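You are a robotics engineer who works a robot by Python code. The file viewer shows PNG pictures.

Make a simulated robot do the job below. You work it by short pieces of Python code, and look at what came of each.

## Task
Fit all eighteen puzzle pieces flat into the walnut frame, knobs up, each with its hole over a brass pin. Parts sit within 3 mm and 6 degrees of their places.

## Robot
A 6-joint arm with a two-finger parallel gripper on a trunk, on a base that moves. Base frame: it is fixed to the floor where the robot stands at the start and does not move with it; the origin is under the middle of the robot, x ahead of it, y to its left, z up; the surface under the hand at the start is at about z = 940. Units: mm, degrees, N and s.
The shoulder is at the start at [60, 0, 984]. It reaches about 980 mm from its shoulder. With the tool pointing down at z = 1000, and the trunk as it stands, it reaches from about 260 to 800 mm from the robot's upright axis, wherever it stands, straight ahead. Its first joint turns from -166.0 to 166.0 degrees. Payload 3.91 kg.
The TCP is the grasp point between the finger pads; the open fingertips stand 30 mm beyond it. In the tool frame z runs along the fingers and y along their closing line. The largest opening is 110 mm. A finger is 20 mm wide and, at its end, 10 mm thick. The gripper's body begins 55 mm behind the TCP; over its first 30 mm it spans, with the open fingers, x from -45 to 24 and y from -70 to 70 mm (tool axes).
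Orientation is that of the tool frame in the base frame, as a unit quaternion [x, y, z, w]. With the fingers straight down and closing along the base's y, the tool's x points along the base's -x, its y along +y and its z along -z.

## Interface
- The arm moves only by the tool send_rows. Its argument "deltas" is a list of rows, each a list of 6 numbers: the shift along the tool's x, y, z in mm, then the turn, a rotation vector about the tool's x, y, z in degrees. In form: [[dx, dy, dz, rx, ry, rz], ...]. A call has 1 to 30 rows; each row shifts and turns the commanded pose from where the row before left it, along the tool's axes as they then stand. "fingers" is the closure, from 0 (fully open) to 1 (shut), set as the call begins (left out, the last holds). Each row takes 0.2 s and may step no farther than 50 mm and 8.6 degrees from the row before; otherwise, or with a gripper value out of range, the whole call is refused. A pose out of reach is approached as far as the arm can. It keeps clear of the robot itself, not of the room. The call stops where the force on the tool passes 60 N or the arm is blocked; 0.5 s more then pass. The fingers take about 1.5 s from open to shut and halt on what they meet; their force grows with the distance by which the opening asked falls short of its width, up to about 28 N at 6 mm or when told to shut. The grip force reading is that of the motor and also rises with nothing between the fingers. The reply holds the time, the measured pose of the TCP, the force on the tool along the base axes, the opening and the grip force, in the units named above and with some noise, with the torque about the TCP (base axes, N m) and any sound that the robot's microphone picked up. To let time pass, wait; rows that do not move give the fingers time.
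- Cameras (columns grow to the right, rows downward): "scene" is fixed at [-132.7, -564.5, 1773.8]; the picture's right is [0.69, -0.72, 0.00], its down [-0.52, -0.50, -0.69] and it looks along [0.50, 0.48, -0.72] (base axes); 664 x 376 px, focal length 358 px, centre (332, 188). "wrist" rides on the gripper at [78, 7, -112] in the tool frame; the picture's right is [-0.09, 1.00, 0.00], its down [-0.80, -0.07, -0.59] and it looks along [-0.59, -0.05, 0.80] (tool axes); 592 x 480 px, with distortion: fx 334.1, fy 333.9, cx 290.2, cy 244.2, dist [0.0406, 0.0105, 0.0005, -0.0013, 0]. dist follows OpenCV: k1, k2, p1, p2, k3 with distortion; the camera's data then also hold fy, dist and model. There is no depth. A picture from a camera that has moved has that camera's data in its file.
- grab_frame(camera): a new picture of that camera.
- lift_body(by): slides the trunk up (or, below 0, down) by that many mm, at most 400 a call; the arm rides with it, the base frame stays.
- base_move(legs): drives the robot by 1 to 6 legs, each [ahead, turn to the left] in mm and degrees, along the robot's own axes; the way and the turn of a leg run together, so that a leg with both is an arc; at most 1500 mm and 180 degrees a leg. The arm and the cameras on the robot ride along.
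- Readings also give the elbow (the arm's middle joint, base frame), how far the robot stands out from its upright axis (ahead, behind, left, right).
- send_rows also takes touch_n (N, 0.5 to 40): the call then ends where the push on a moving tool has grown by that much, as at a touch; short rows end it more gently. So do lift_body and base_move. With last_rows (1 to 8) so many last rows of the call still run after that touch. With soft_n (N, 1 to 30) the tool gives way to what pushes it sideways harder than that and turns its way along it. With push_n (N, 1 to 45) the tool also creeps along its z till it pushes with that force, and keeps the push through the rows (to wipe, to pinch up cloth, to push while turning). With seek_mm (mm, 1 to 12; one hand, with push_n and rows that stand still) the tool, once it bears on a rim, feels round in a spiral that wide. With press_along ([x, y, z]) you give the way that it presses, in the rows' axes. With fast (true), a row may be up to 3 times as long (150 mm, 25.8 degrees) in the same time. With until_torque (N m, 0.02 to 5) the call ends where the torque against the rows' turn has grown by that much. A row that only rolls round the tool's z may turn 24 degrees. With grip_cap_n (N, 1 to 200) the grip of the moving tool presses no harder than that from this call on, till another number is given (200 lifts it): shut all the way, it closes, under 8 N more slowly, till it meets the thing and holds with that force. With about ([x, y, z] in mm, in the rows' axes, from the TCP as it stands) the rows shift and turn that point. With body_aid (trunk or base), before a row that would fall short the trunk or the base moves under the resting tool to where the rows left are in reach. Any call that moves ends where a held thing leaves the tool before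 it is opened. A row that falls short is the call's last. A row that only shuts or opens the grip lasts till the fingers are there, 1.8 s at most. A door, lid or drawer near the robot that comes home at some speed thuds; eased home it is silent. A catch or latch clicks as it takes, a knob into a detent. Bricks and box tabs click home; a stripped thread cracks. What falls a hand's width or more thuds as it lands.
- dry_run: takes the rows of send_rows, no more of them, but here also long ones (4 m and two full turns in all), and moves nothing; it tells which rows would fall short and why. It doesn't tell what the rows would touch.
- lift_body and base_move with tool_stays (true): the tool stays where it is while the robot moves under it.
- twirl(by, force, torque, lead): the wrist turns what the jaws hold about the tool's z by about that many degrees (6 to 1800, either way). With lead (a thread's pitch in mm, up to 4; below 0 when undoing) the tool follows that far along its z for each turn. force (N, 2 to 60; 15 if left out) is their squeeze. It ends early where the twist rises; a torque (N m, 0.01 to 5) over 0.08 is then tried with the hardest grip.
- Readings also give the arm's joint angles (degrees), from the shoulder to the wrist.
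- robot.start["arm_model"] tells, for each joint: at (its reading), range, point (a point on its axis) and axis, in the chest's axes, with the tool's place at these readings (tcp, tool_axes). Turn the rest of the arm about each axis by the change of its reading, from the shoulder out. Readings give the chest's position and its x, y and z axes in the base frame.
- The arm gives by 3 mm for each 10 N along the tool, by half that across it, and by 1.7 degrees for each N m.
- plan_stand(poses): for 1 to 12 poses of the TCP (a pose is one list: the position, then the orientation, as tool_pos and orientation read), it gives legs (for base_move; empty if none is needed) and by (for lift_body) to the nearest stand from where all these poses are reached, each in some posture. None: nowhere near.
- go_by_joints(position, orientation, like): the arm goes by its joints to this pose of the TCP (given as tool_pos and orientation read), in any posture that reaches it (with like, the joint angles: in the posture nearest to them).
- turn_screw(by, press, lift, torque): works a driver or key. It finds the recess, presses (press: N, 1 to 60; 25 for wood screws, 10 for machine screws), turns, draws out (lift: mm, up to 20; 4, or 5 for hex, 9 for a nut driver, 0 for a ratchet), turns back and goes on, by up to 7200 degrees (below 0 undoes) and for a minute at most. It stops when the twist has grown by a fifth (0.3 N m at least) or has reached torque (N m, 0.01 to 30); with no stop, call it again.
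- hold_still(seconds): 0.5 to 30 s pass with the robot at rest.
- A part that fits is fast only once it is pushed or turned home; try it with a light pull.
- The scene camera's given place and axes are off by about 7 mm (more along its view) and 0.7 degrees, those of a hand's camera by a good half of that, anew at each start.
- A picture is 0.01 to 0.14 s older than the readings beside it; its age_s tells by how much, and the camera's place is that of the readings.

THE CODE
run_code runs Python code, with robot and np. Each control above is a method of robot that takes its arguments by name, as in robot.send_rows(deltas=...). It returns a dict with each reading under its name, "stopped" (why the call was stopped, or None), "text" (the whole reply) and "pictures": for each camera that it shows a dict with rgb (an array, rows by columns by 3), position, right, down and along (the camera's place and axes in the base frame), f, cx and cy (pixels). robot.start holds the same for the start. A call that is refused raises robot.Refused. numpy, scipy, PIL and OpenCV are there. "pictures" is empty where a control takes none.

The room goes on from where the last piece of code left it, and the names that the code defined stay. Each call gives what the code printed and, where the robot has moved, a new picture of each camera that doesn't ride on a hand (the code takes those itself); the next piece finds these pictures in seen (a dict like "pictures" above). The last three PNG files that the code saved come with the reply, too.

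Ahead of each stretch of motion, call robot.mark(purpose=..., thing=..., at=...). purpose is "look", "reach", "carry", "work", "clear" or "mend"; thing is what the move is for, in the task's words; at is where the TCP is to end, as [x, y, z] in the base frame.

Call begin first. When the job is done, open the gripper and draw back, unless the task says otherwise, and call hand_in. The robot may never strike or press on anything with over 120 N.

Request:
begin()

```text
The code runs in /workdir/runs/start0.
clock: 0.0
tool_pos: [296.0, 310.5, 1236.0]
orientation: [0.0, 1.0, 0.0, 0.0]
force: [-0.1, -0.3, 0.4]
ft_torque: [-0.04, -0.02, 0.03]
grip_width: 109.9
finger_force: 0.0
joint angles: [-52.8, -2.2, 0.0, 89.2, 0.0, 92.9, 52.8]
elbow: [75.2, 18.7, 1386.6]
trunk travel left (down, up): [-409.0, 201.0]
robot x, y, heading: [-1.3, -3.2, -0.0]
stands out: [350.0, 260.0, 381.0, 263.0]
chest position: [-0.2, -0.6, 983.1]
chest axes: [[1.0, 0.0, 0.0], [0.0, 1.0, -0.0001], [0.0, 0.0001, 1.0]]
at 0 s; pictures: scene
```

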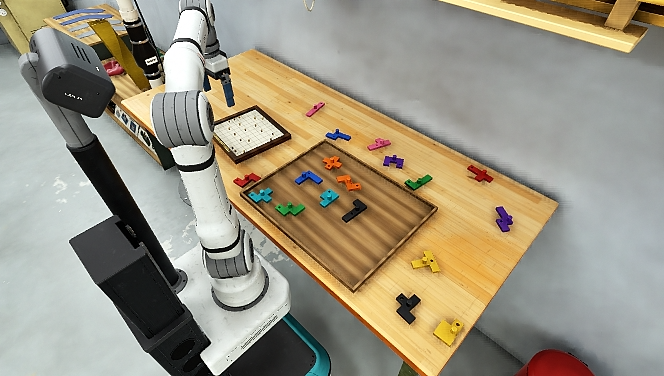

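```python
import cv2, os
from PIL import Image
print({k:v for k,v in robot.start.items() if k!='pictures'})
r=robot.grab_frame(camera='scene'); s=r['pictures']['scene']
print({k:v for k,v in s.items() if k!='rgb'})
Image.fromarray(s['rgb']).resize((664*3,376*3),Image.LANCZOS).save('s.png')
r=robot.grab_frame(camera='wrist'); w=r['pictures']['wrist']
print({k:v for k,v in w.items() if k!='rgb'})
print(r['text'])
Image.fromarray(w['rgb']).resize((592*2,480*2),Image.LANCZOS).save('w.png')
```

```text
{'stopped': None, 'text': 'clock: 0.0\ntool_pos: [296.0, 310.5, 1236.0]\norientation: [0.0, 1.0, 0.0, 0.0]\nforce: [-0.1, -0.3, 0.4]\nft_torque: [-0.04, -0.02, 0.03]\ngrip_width: 109.9\nfinger_force: 0.0\njoint angles: [-52.8, -2.2, 0.0, 89.2, 0.0, 92.9, 52.8]\nelbow: [75.2, 18.7, 1386.6]\ntrunk travel left (down, up): [-409.0, 201.0]\nrobot x, y, heading: [-1.3, -3.2, -0.0]\nstands out: [350.0, 260.0, 381.0, 263.0]\nchest position: [-0.2, -0.6, 983.1]\nchest axes: [[1.0, 0.0, 0.0], [0.0, 1.0, -0.0001], [0.0, 0.0001, 1.0]]', 'clock': 0.0, 'tool_pos': [296.0, 310.5, 1236.0], 'orientation': [0.0, 1.0, 0.0, 0.0], 'force': [-0.1, -0.3, 0.4], 'ft_torque': [-0.04, -0.02, 0.03], 'grip_width': 109.9, 'finger_force': 0.0, 'joint angles': [-52.8, -2.2, 0.0, 89.2, 0.0, 92.9, 52.8], 'elbow': [75.2, 18.7, 1386.6], 'trunk travel left (down, up)': [-409.0, 201.0], 'robot x, y, heading': [-1.3, -3.2, -0.0], 'stands out': [350.0, 260.0, 381.0, 263.0], 'chest position': [-0.2, -0.6, 983.1], 'chest axes': [[1.0, 0.0, 0.0], [0.0, 1.0, -0.0001], [0.0, 0.0001, 1.0]], 'arm_model': {'at': [-52.78, -2.17, 0.0, 89.22, 0.0, 92.94, 52.79], 'range': [[-164.0, 164.0], [-84.0, 118.0], [0.0, 0.0], [2.0, 147.0], [-164.0, 164.0], [-115.0, 115.0], [-172.0, 172.0]], 'point': [[60.0, 0.0, -159.8], [60.0, 0.0, 0.2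], [57.2, -3.7, 120.1], [73.7, 18.0, 401.3], [144.0, 110.6, 445.1], [296.0, 310.7, 458.1], [296.0, 310.7, 388.1]], 'axis': [[0.0, 0.0001, -1.0], [-0.7963, 0.6049, 0.0], [0.0, 0.0, 0.0], [-0.7963, 0.6049, 0.0], [0.6041, 0.7953, 0.0514], [-0.7963, 0.6049, 0.0001], [0.0, 0.0001, -1.0]], 'slides': [False, False, False, False, False, False, False], 'tcp': [296.0, 310.7, 253.1], 'tool_axes': [[-1.0, 0.0002, 0.0], [0.0002, 1.0, 0.0001], [0.0, 0.0001, -1.0]]}}
{'position': array([-132.7, -564.5, 1773.8]), 'right': array([ 0.6908, -0.7231,  0.    ]), 'down': array([-0.5234, -0.5   , -0.69  ]), 'along': array([ 0.4989,  0.4766, -0.7238]), 'f': 358.1, 'cx': 332.0, 'cy': 188.0, 'age_s': 0.087}
{'position': array([ 218.9,  317.6, 1347.1]), 'right': array([ 0.0874,  0.9962, -0.    ]), 'down': array([ 0.8006, -0.0704,  0.5951]), 'along': array([ 0.5928, -0.052 , -0.8037]), 'f': 334.1, 'cx': 290.2, 'cy': 244.2, 'fy': 333.9, 'dist': array([ 0.0406,  0.0105,  0.0005, -0.0013,  0.    ]), 'model': 'radial', 'age_s': 0.118}
taken
at 0 s; pictures: s.png, w.png
```

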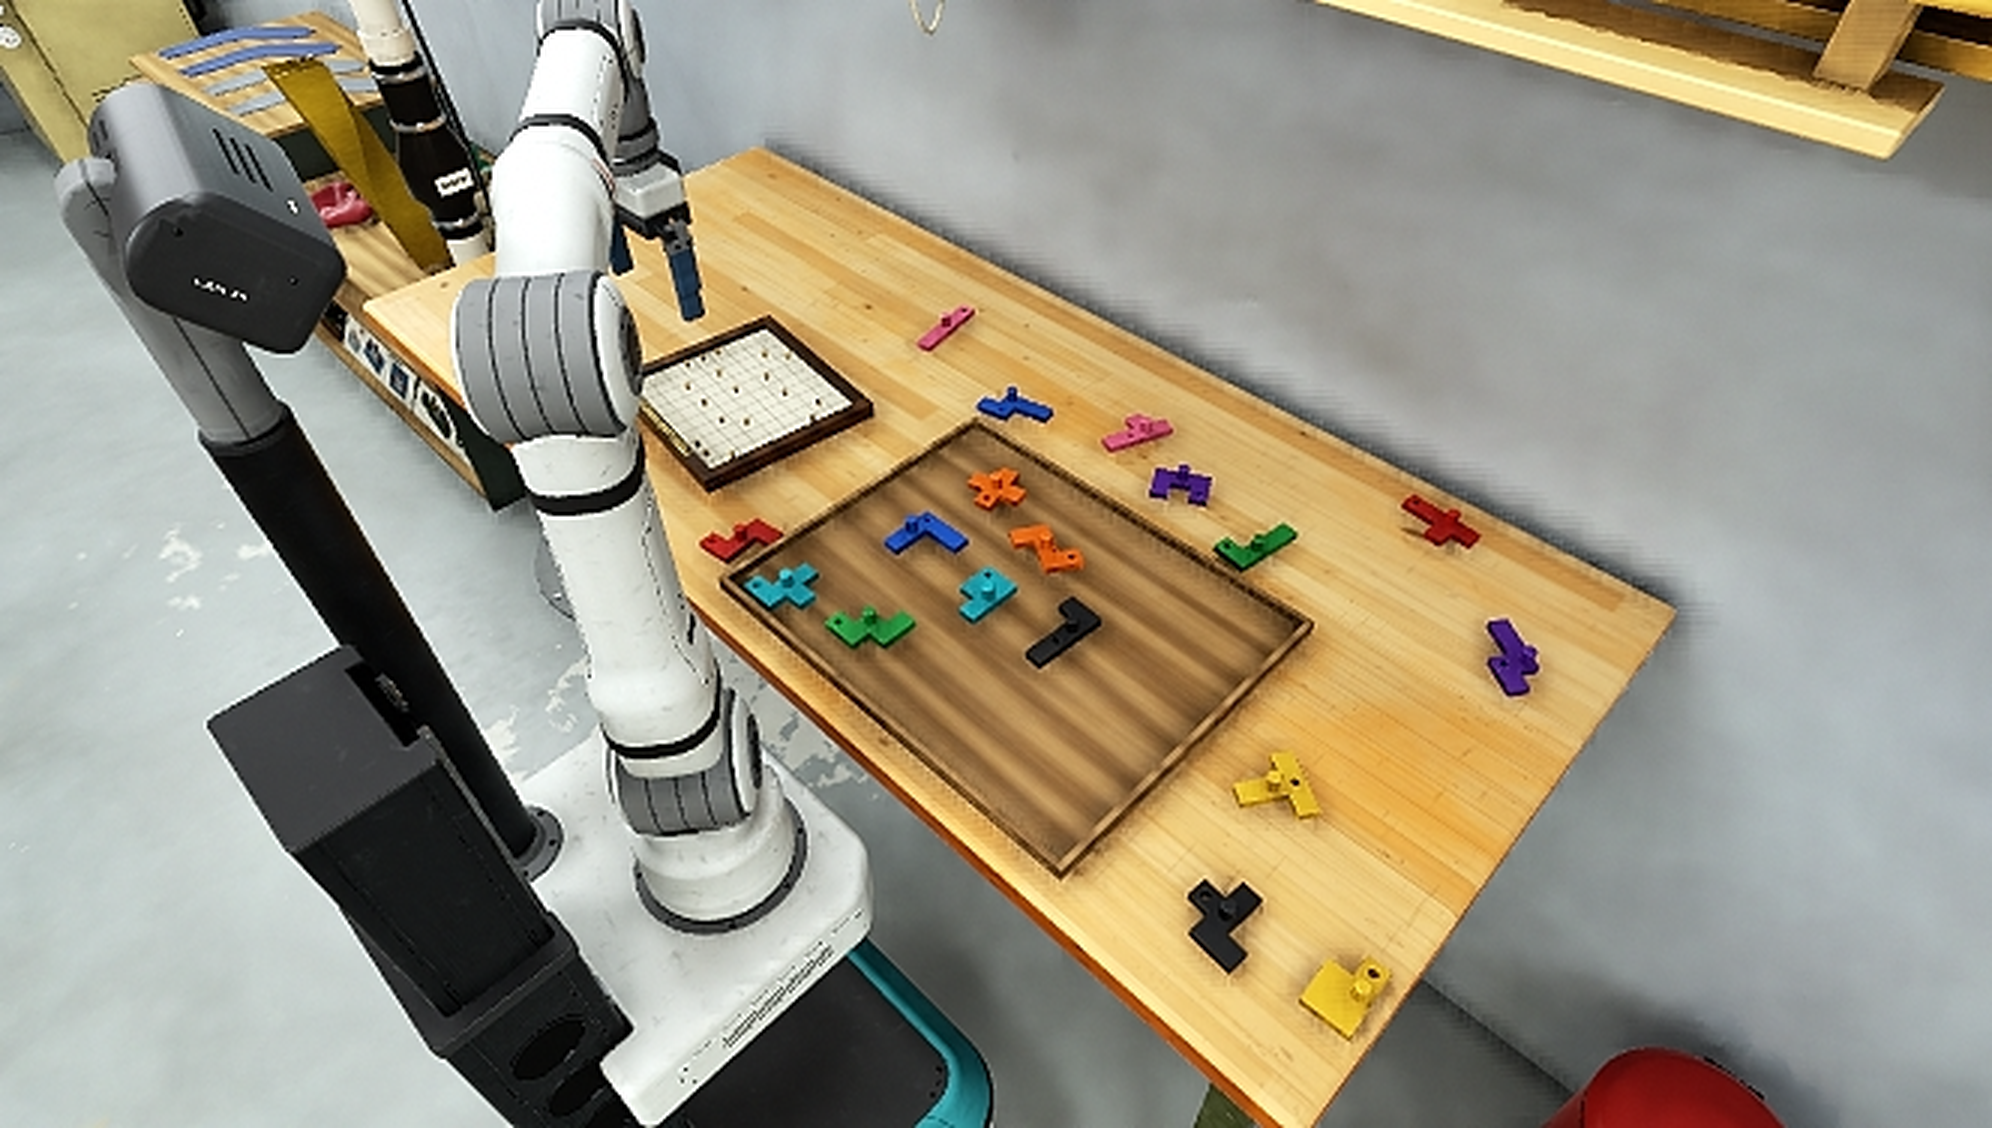

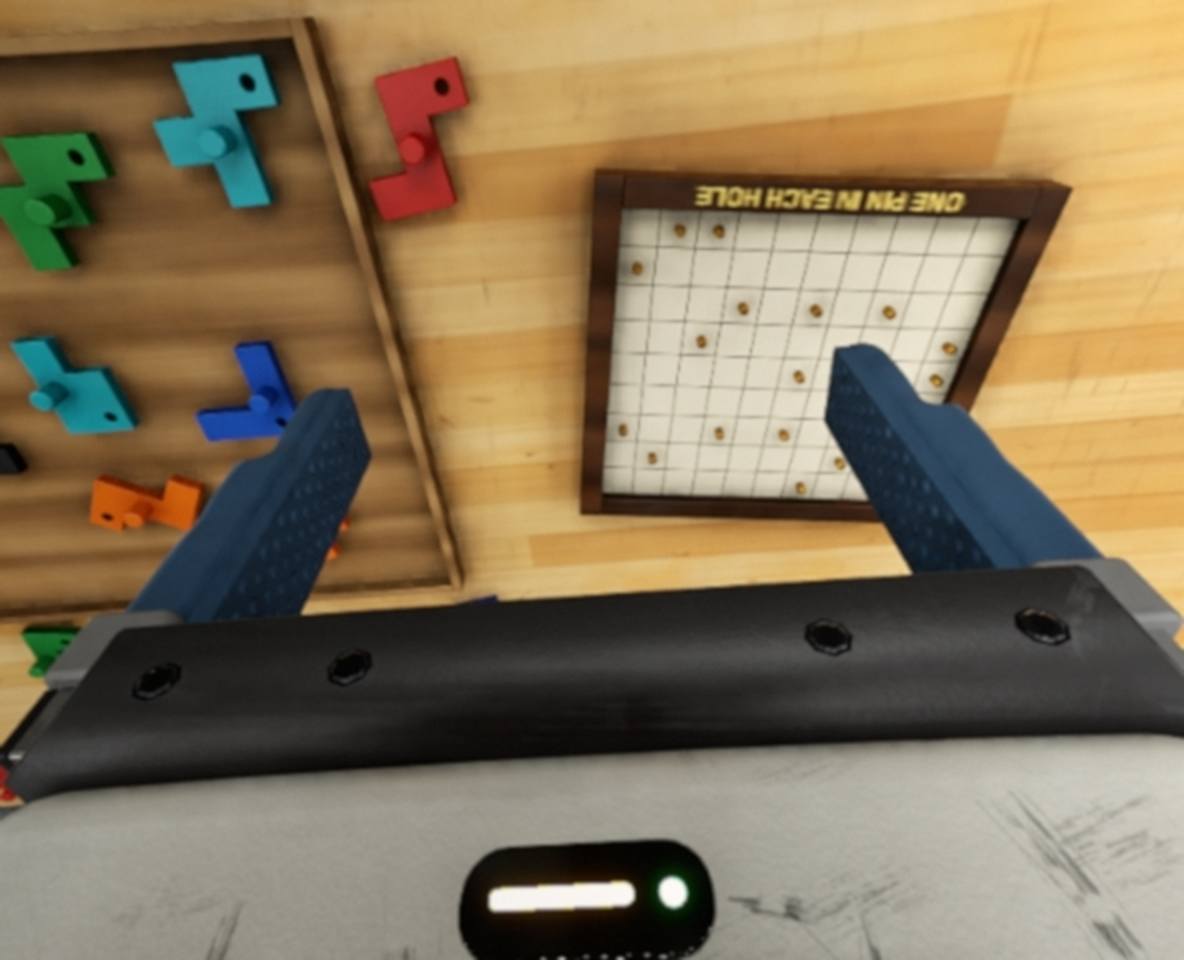

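```python
from scipy.spatial.transform import Rotation as Rot
import pickle
def grab(cam,n=4):
    ims=[];ps=[]
    for i in range(n):
        r=robot.grab_frame(camera=cam); p=r['pictures'][cam]; ims.append(p['rgb'].astype(np.float32)); ps.append(p)
    q=dict(ps[-1]); q['rgb']=np.mean(ims,0)
    for k in ['position','right','down','along']:
        q[k]=np.mean([np.array(p[k],float) for p in ps],0)
    q['all']=[{k:np.array(p[k]) for k in ['position','right','down','along']} for p in ps]
    q['reply']={k:v for k,v in r.items() if k!='pictures'}
    return q
def Rc(p):
    M=np.array([p['right'],p['down'],p['along']],float)
    u,s,vt=np.linalg.svd(M); return u@vt
def proj(p,X):
    X=np.asarray(X,float); c=(X-p['position'])@Rc(p).T
    x=c[...,0]/c[...,2]; y=c[...,1]/c[...,2]
    if 'dist' in p:
        k1,k2,p1,p2,k3=p['dist']; r2=x*x+y*y; d=1+k1*r2+k2*r2*r2+k3*r2**3
        x,y=x*d+2*p1*x*y+p2*(r2+2*x*x), y*d+p1*(r2+2*y*y)+2*p2*x*y
    return np.stack([p['f']*x+p['cx'],p.get('fy',p['f'])*y+p['cy']],-1)
def ray(p,uv):
    uv=np.asarray(uv,float).reshape(-1,2)
    K=np.array([[p['f'],0,p['cx']],[0,p.get('fy',p['f']),p['cy']],[0,0,1]])
    n=cv2.undistortPoints(uv.reshape(-1,1,2),K,np.array(p.get('dist',np.zeros(5)),float)).reshape(-1,2)
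    return np.c_[n,np.ones(len(n))]@Rc(p)
def back(p,uv,z):
    d=ray(p,uv); t=(z-p['position'][2])/d[:,2]
    return p['position']+d*t[:,None]
def ortho(p,x0,x1,y0,y1,z,s=2,interp=cv2.INTER_CUBIC):
    # image: up=+x, left=+y
    xs=x1-(np.arange(int((x1-x0)*s))+.5)/s; ys=y1-(np.arange(int((y1-y0)*s))+.5)/s
    X,Y=np.meshgrid(xs,ys,indexing='ij')
    uv=proj(p,np.stack([X,Y,np.full_like(X,z)],-1)).astype(np.float32)
    return np.clip(cv2.remap(p['rgb'].astype(np.float32),uv[...,0],uv[...,1],interp),0,255).astype(np.uint8)
def gridlab(im,x1,y1,s,step=50):
    im=im.copy(); H,W=im.shape[:2]
    for x in np.arange(np.floor(x1/step)*step,x1-H/s,-step):
        v=int((x1-x)*s); cv2.line(im,(0,v),(12,v),(255,255,255),1); cv2.putText(im,str(int(x)),(14,v+4),0,0.45,(255,255,255),1)
    for y in np.arange(np.floor(y1/step)*step,y1-W/s,-step):
        u=int((y1-y)*s); cv2.line(im,(u,0),(u,12),(255,255,255),1); cv2.putText(im,str(int(y)),(u-15,26),0,0.45,(255,255,255),1)
    return im
def save(im,n): Image.fromarray(np.clip(im,0,255).astype(np.uint8)).save(n)
S0=grab('scene',12); W0=grab('wrist',8)
print(W0['reply']); print([a['position'] for a in W0['all']])
save(gridlab(ortho(S0,150,900,-750,550,948,1.5),900,550,1.5),'s.png')
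save(gridlab(ortho(W0,250,750,-100,550,948,2),750,550,2),'w.png')
```

```text
{'stopped': None, 'text': 'taken', 'taken': ''}
[array([ 218.9,  317.6, 1347.1]), array([ 218.9,  317.6, 1347.1]), array([ 218.9,  317.6, 1347.1]), array([ 218.9,  317.6, 1347.1]), array([ 218.9,  317.6, 1347.1]), array([ 218.9,  317.6, 1347.1]), array([ 218.9,  317.6, 1347.1]), array([ 218.9,  317.6, 1347.1])]
at 0 s; pictures: s.png, w.png
```

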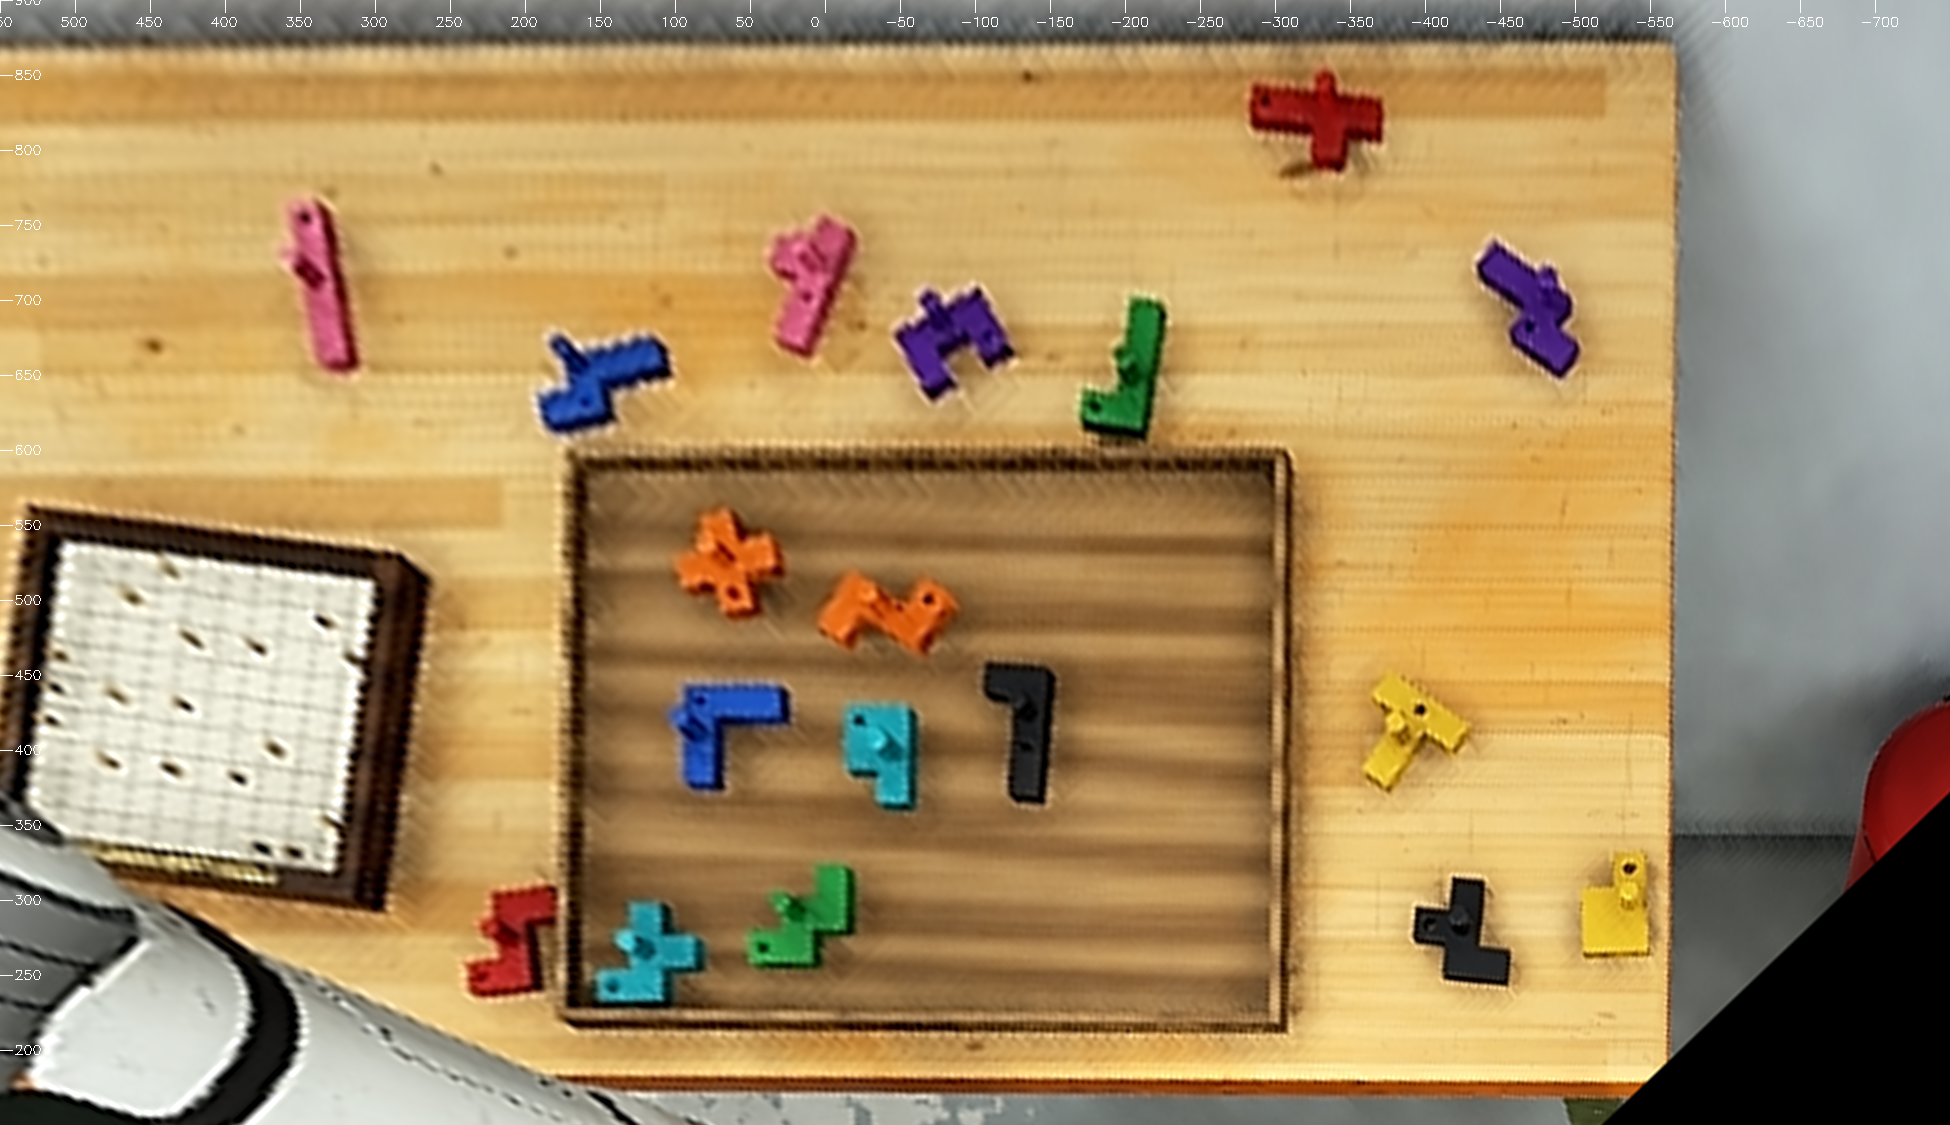

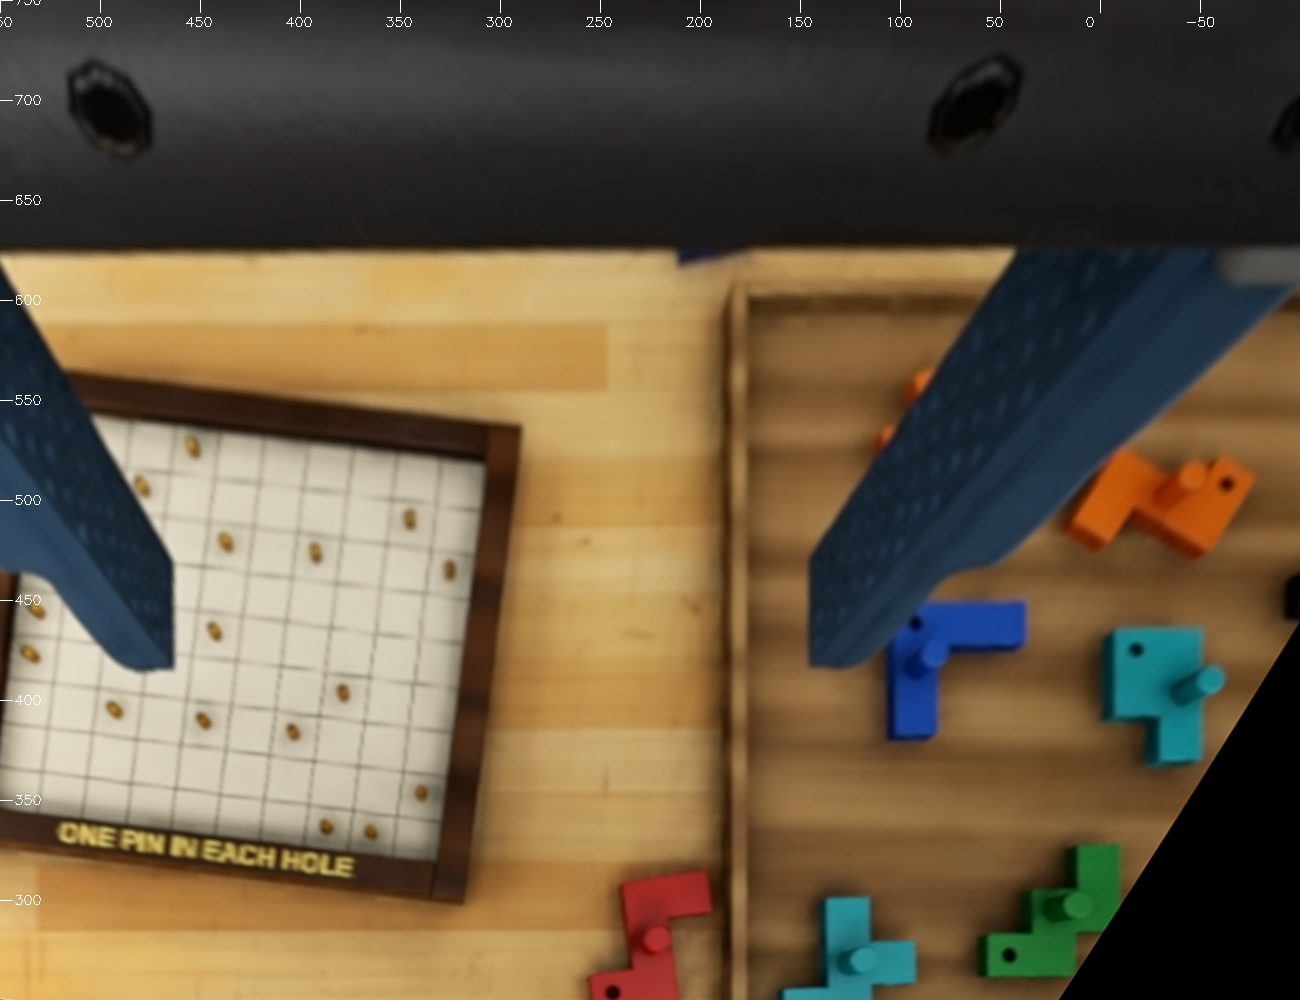

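```python
rough={'I':(710,335),'Nb':(645,150),'Yp':(710,8),'U':(675,-85),'Lg':(655,-200),'Yr':(820,-328),'Np':(695,-470),'X':(525,63),'Zo':(492,-42),'V':(410,65),'Pc':(398,-38),'Lk':(412,-130),'T':(412,-393),'Zr':(272,208),'Fc':(265,117),'W':(290,15),'Fk':(280,-424),'Py':(297,-526)}
tiles=[]
for k,(x,y) in rough.items():
    im=ortho(S0,x-65,x+65,y-65,y+65,948,3.5,cv2.INTER_LANCZOS4).astype(np.float32)
    if k in('Lk','Fk','U','Np','Nb','Yr'): im=255*(im/255)**0.6
    im=im.astype(np.uint8); cv2.putText(im,k,(5,20),0,0.7,(255,255,255),2); tiles.append(im)
save(np.vstack([np.hstack(tiles[i*3:i*3+3]) for i in range(3)]),'a.png')
save(np.vstack([np.hstack(tiles[9+i*3:9+i*3+3]) for i in range(3)]),'b.png')
c=S0['rgb'][90:250,290:530]
save(cv2.resize(255*(c/255)**0.7,None,fx=7,fy=7,interpolation=cv2.INTER_NEAREST),'c.png')
```

```text
at 0 s; pictures: a.png, b.png, c.png
```

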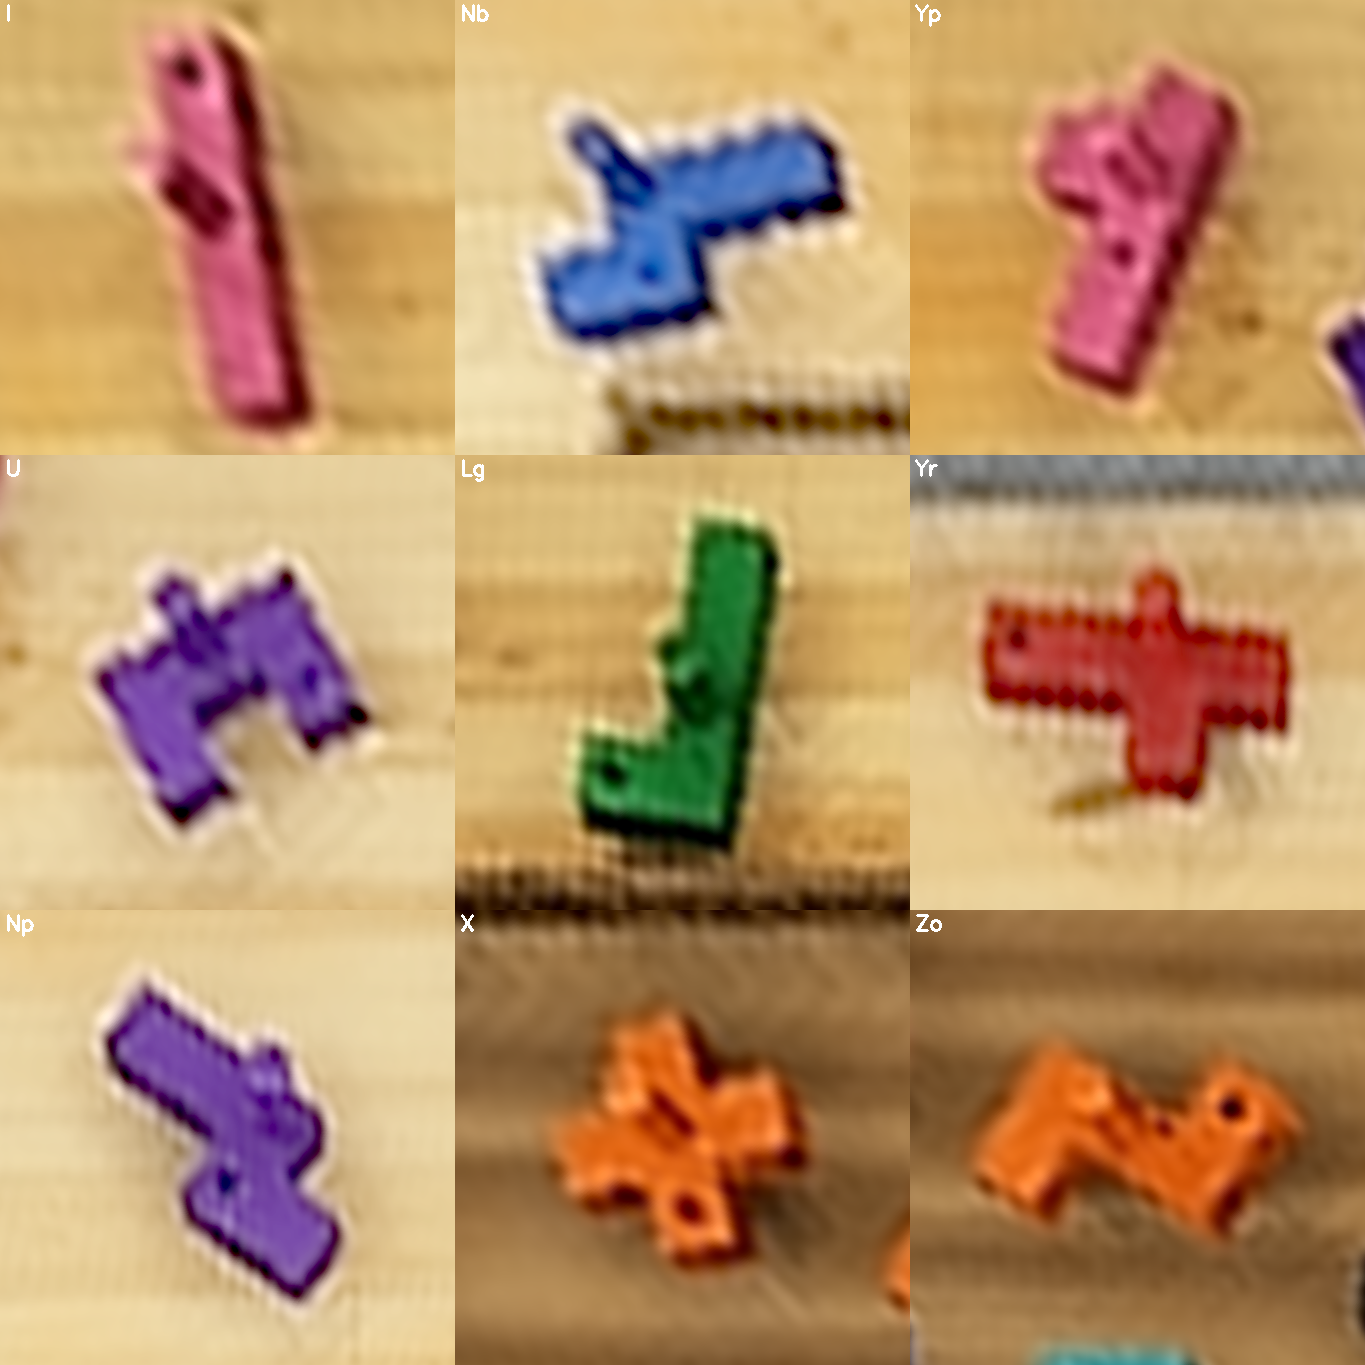

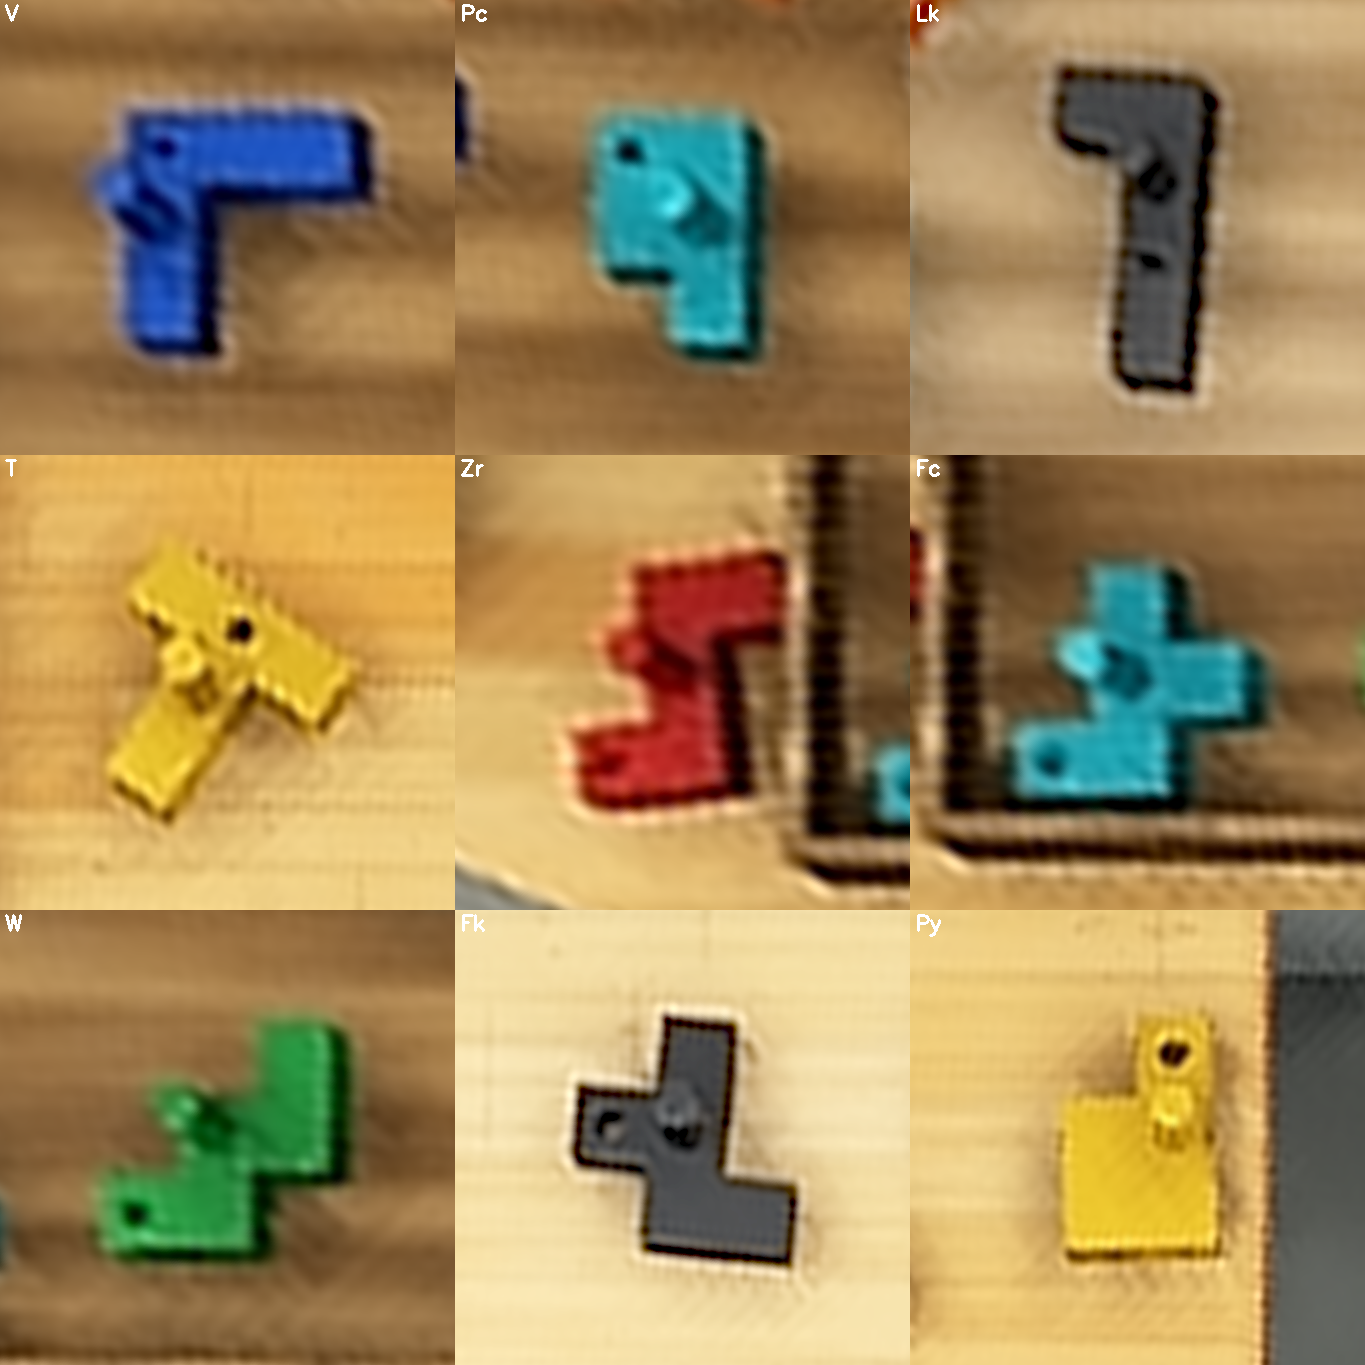

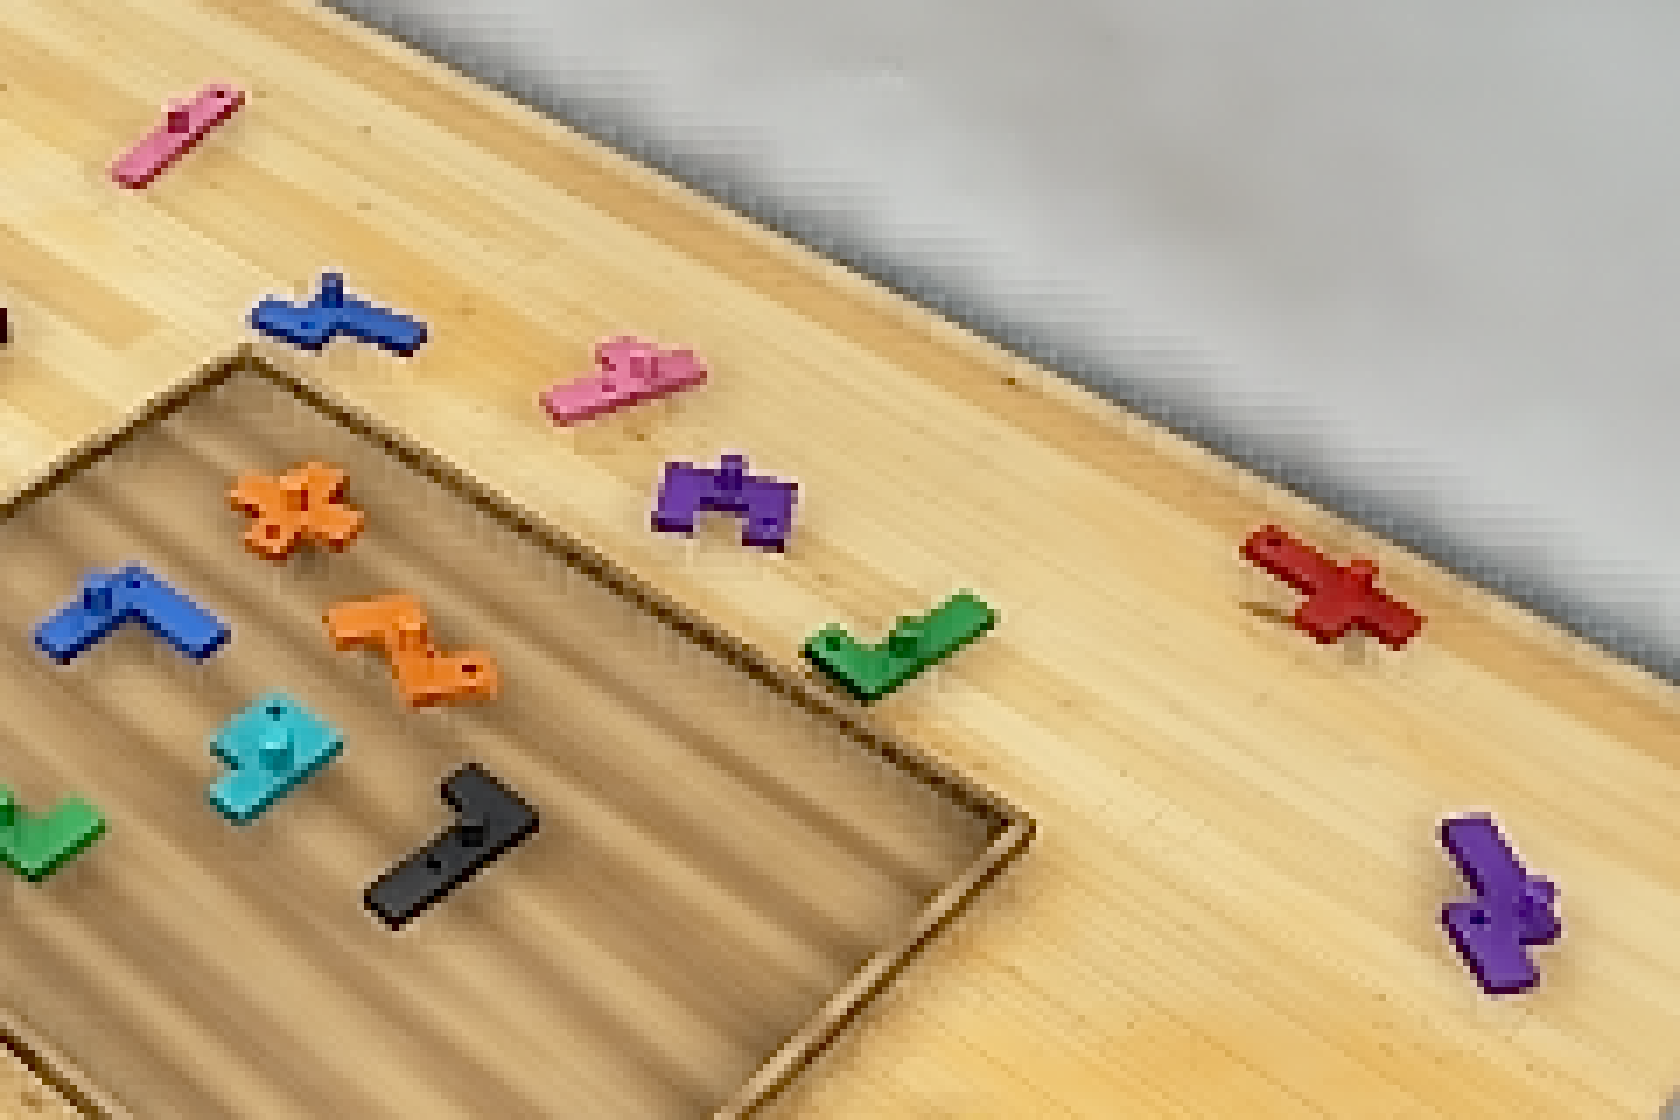

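```python
SH={'I':(["H","#","K","#","#"],13),'Nb':([".K##","#H.."],16),'Yp':([".#","#K",".H",".#"],-22),'U':(["#K#","#.H"],28),
'Lg':([".#",".#",".K","H#"],-9),'Yr':(["H#K#","..#."],-7),'Np':(["##K.","..H#"],-35),'X':([".#.","#K#",".H."],15),
'Zo':(["..H","#K#","#.."],-37),'V':(["H##","K..","#.."],0),'Pc':(["H#","#K",".#"],0),'Lk':(["##",".K",".H",".#"],-3),
'T':(["#H#",".K.",".#."],-36),'Zr':([".##",".K.","H#."],7),'Fc':([".#.",".K#","H#."],0),'W':(["..#",".K#","H#."],0),
'Fk':([".#.","HK.",".##"],-5),'Py':([".H","#K","##"],0)}
PC={}
for k,(rows,a) in SH.items():
    cs={(-i,-j):ch for i,r in enumerate(rows) for j,ch in enumerate(r) if ch!='.'}
    kn=[c for c in cs if cs[c]=='K'][0]; h=[c for c in cs if cs[c]=='H'][0]
    PC[k]=dict(cells=[(c[0]-kn[0],c[1]-kn[1]) for c in cs],hole=(h[0]-kn[0],h[1]-kn[1]),a0=a)
# (row i along x, col j along y)
PINS=[(1,0),(0,1),(0,2),(2,3),(2,5),(2,7),(3,2),(4,5),(3,9),(4,9),(5,9),(6,0),(7,1),(6,3),(6,5),(7,7),(8,6),(4,7)]
def rq(c,q):
    x,y=c
    for _ in range(q%4): x,y=-y,x
    return (x,y)
def solve(PC,PINS):
    pl=[]
    for k,p in PC.items():
        for q in range(4):
            h=rq(p['hole'],q)
            for pin in PINS:
                o=(pin[0]-h[0],pin[1]-h[1])
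                cs=[(o[0]+rq(c,q)[0],o[1]+rq(c,q)[1]) for c in p['cells']]
                if all(0<=a<9 and 0<=b<10 for a,b in cs) and sum(c in PINS for c in cs)==1:
                    pl.append((k,q,o,frozenset(cs)|{k}))
    sols=[]
    def rec(todo,pl,cur):
        if not todo: sols.append(list(cur)); return
        best=min(([p for p in pl if t in p[3]] for t in todo),key=len)
        for p in best: rec(todo-p[3],[r for r in pl if not(r[3]&p[3])],cur+[p])
    rec({(a,b) for a in range(9) for b in range(10)}|set(PC),pl,[])
    return sols
sols=solve(PC,PINS); print(len(sols))
for s_ in sols[:4]:
    g={}
    for k,q,o,cs in s_:
        for c in cs:
            if c!=k: g[c]=k+('*' if c==o else 'o' if c in PINS else ' ')
    for i in range(8,-1,-1): print(i,' '.join('%4s'%g[(i,j)] for j in range(9,-1,-1)))
    print([(k,q,o) for k,q,o,_ in s_])
print(os.cpu_count())
```

```text
1
8  Np   Np   Np*  Yro  Yr   Yr*  Yr    X   Lk   Lk 
7  Py   Py   Npo  Np   Nb   Yr    X    X*   Xo  Lk*
6  Py*  Py    W   Fc   Nbo  Nb*   Uo   X    U   Lko
5  Pyo   W*   W   Fc*  Fc   Nb    U    U*   U   Lk 
4   Wo   W   Fco  Fc   Fko  Nb    T   Pc   Pc*  Pc 
3   Vo   V    V   Fk   Fk*  Fk    T*  Pco  Pc   Yp 
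2   V*  Zr   Zro  Fk   Zoo   T    To   T   Yp   Yp*
1   V   Zr*  Zo   Zo*  Zo   Lg   Lg   Lg*  Lg   Ypo
0  Zr   Zr   Zo    I    I    I*   I    Io  Lgo  Yp 
[('Lk', 0, (7, 0)), ('Pc', 1, (4, 1)), ('Yp', 0, (2, 0)), ('Zr', 2, (1, 8)), ('V', 0, (2, 9)), ('Zo', 0, (1, 6)), ('I', 3, (0, 4)), ('Lg', 1, (1, 2)), ('T', 2, (3, 3)), ('Fk', 3, (3, 5)), ('W', 0, (5, 8)), ('Fc', 0, (5, 6)), ('Nb', 3, (6, 4)), ('Yr', 0, (8, 4)), ('X', 1, (7, 2)), ('U', 2, (5, 2)), ('Np', 0, (8, 7)), ('Py', 2, (6, 9))]
2
at 0 s; pictures: none, as the robot has not moved
```

```python
SOL={k:(q,o) for k,q,o,_ in sols[0]}
R0=Rot.from_quat([0,1,0,0]).as_matrix()
def Rz(a): return Rot.from_euler('z',a,degrees=True).as_matrix()
def Rtool(yaw,lean=0): return Rz(yaw)@R0@Rot.from_euler('y',-lean,degrees=True).as_matrix()
print(Rtool(0,20)[:,2])
tp=np.array(robot.start['tool_pos'])
def zoom(im,box,s,pts=[],lines=[],gam=1):
    x0,y0,x1,y1=box
    c=cv2.resize((255*(np.clip(im,0,255)/255)**gam)[y0:y1,x0:x1].astype(np.float32),None,fx=s,fy=s,interpolation=cv2.INTER_CUBIC)
    c=np.clip(c,0,255).astype(np.uint8).copy()
    f=lambda p:(int(round((p[0]-x0+.5)*s-.5)),int(round((p[1]-y0+.5)*s-.5)))
    for P,col in pts:
        for p in P: cv2.circle(c,f(p),1,col,-1)
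    for a,b,col in lines: cv2.line(c,f(a),f(b),col,1)
    return c
L=[]
for sg in(1,-1):
    cs=[np.array([x,sg*y,30.]) for x,y in[(10,55),(10,65),(-10,65),(-10,55)]]
    for i in range(4):
        L.append((proj(W0,tp+R0@cs[i]),proj(W0,tp+R0@cs[(i+1)%4]),(255,0,0)))
        L.append((proj(W0,tp+R0@cs[i]),proj(W0,tp+R0@(cs[i]-[0,0,30])),(255,255,0)))
save(np.hstack([zoom(W0['rgb'],(80,160,210,310),6,lines=L,gam=.7),zoom(W0['rgb'],(390,160,520,310),6,lines=L,gam=.7)]),'a.png')
save(zoom(W0['rgb'],(0,10,250,230),6),'b.png')
save(zoom(W0['rgb'],(280,70,545,270),6),'c.png')
for k,(x,y) in rough.items():
    az=np.degrees(np.arctan2(y+12,x-60))
    out=[]
    for lean in(0,15,25):
        r=robot.plan_stand(poses=[[x,y+12,z]+list(Rot.from_matrix(Rtool(az,lean)).as_quat()) for z in(982,1030)])
        out.append({a:b for a,b in r.items() if a not in('pictures','stopped')}['text'].replace('\n',' '))
        if x<600: break
    print(k,out)
```

```text
[ 0.34202014  0.         -0.93969262]
I ['legs: [[0.0, 26.6], [167.7, 0.0], [0.0, -26.6]] by: 0.0', 'legs: [[150.0, 0.0]] by: 0.0', 'legs: [[0.0, 45.0], [106.1, 0.0], [0.0, -45.0]] by: 0.0']
Nb ['legs: [[75.0, 0.0]] by: 0.0', 'legs: [] by: 0.0', 'legs: [] by: 0.0']
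Yp ['legs: [[75.0, 0.0]] by: 0.0', 'legs: [] by: 100.0', 'legs: [] by: 0.0']
U ['legs: [[75.0, 0.0]] by: 0.0', 'legs: [] by: 0.0', 'legs: [] by: 0.0']
Lg ['legs: [[75.0, 0.0]] by: 0.0', 'legs: [] by: 0.0', 'legs: [] by: 0.0']
Yr ['legs: [[0.0, -33.7], [270.4, 0.0], [0.0, 48.7]] by: 0.0', 'legs: [[0.0, -45.0], [212.1, 0.0], [0.0, 45.0]] by: 0.0', 'legs: [[0.0, -26.6], [167.7, 0.0], [0.0, 26.6]] by: 0.0']
Np ['legs: [[0.0, -45.0], [212.1, 0.0], [0.0, 45.0]] by: 0.0', 'legs: [[0.0, -26.6], [167.7, 0.0], [0.0, 26.6]] by: 0.0', 'legs: [[0.0, -63.4], [167.7, 0.0], [0.0, 63.4]] by: 0.0']
X ['legs: [] by: 0.0']
Zo ['legs: [] by: 0.0']
V ['legs: [] by: 0.0']
Pc ['legs: [] by: 0.0']
Lk ['legs: [] by: 0.0']
T ['legs: [] by: 0.0']
Zr ['legs: [] by: 0.0']
Fc ['legs: [] by: 0.0']
W ['legs: [] by: 0.0']
Fk ['legs: [] by: 0.0']
Py ['legs: [] by: 0.0']
at 0 s; pictures: scene, a.png, b.png, c.png
```

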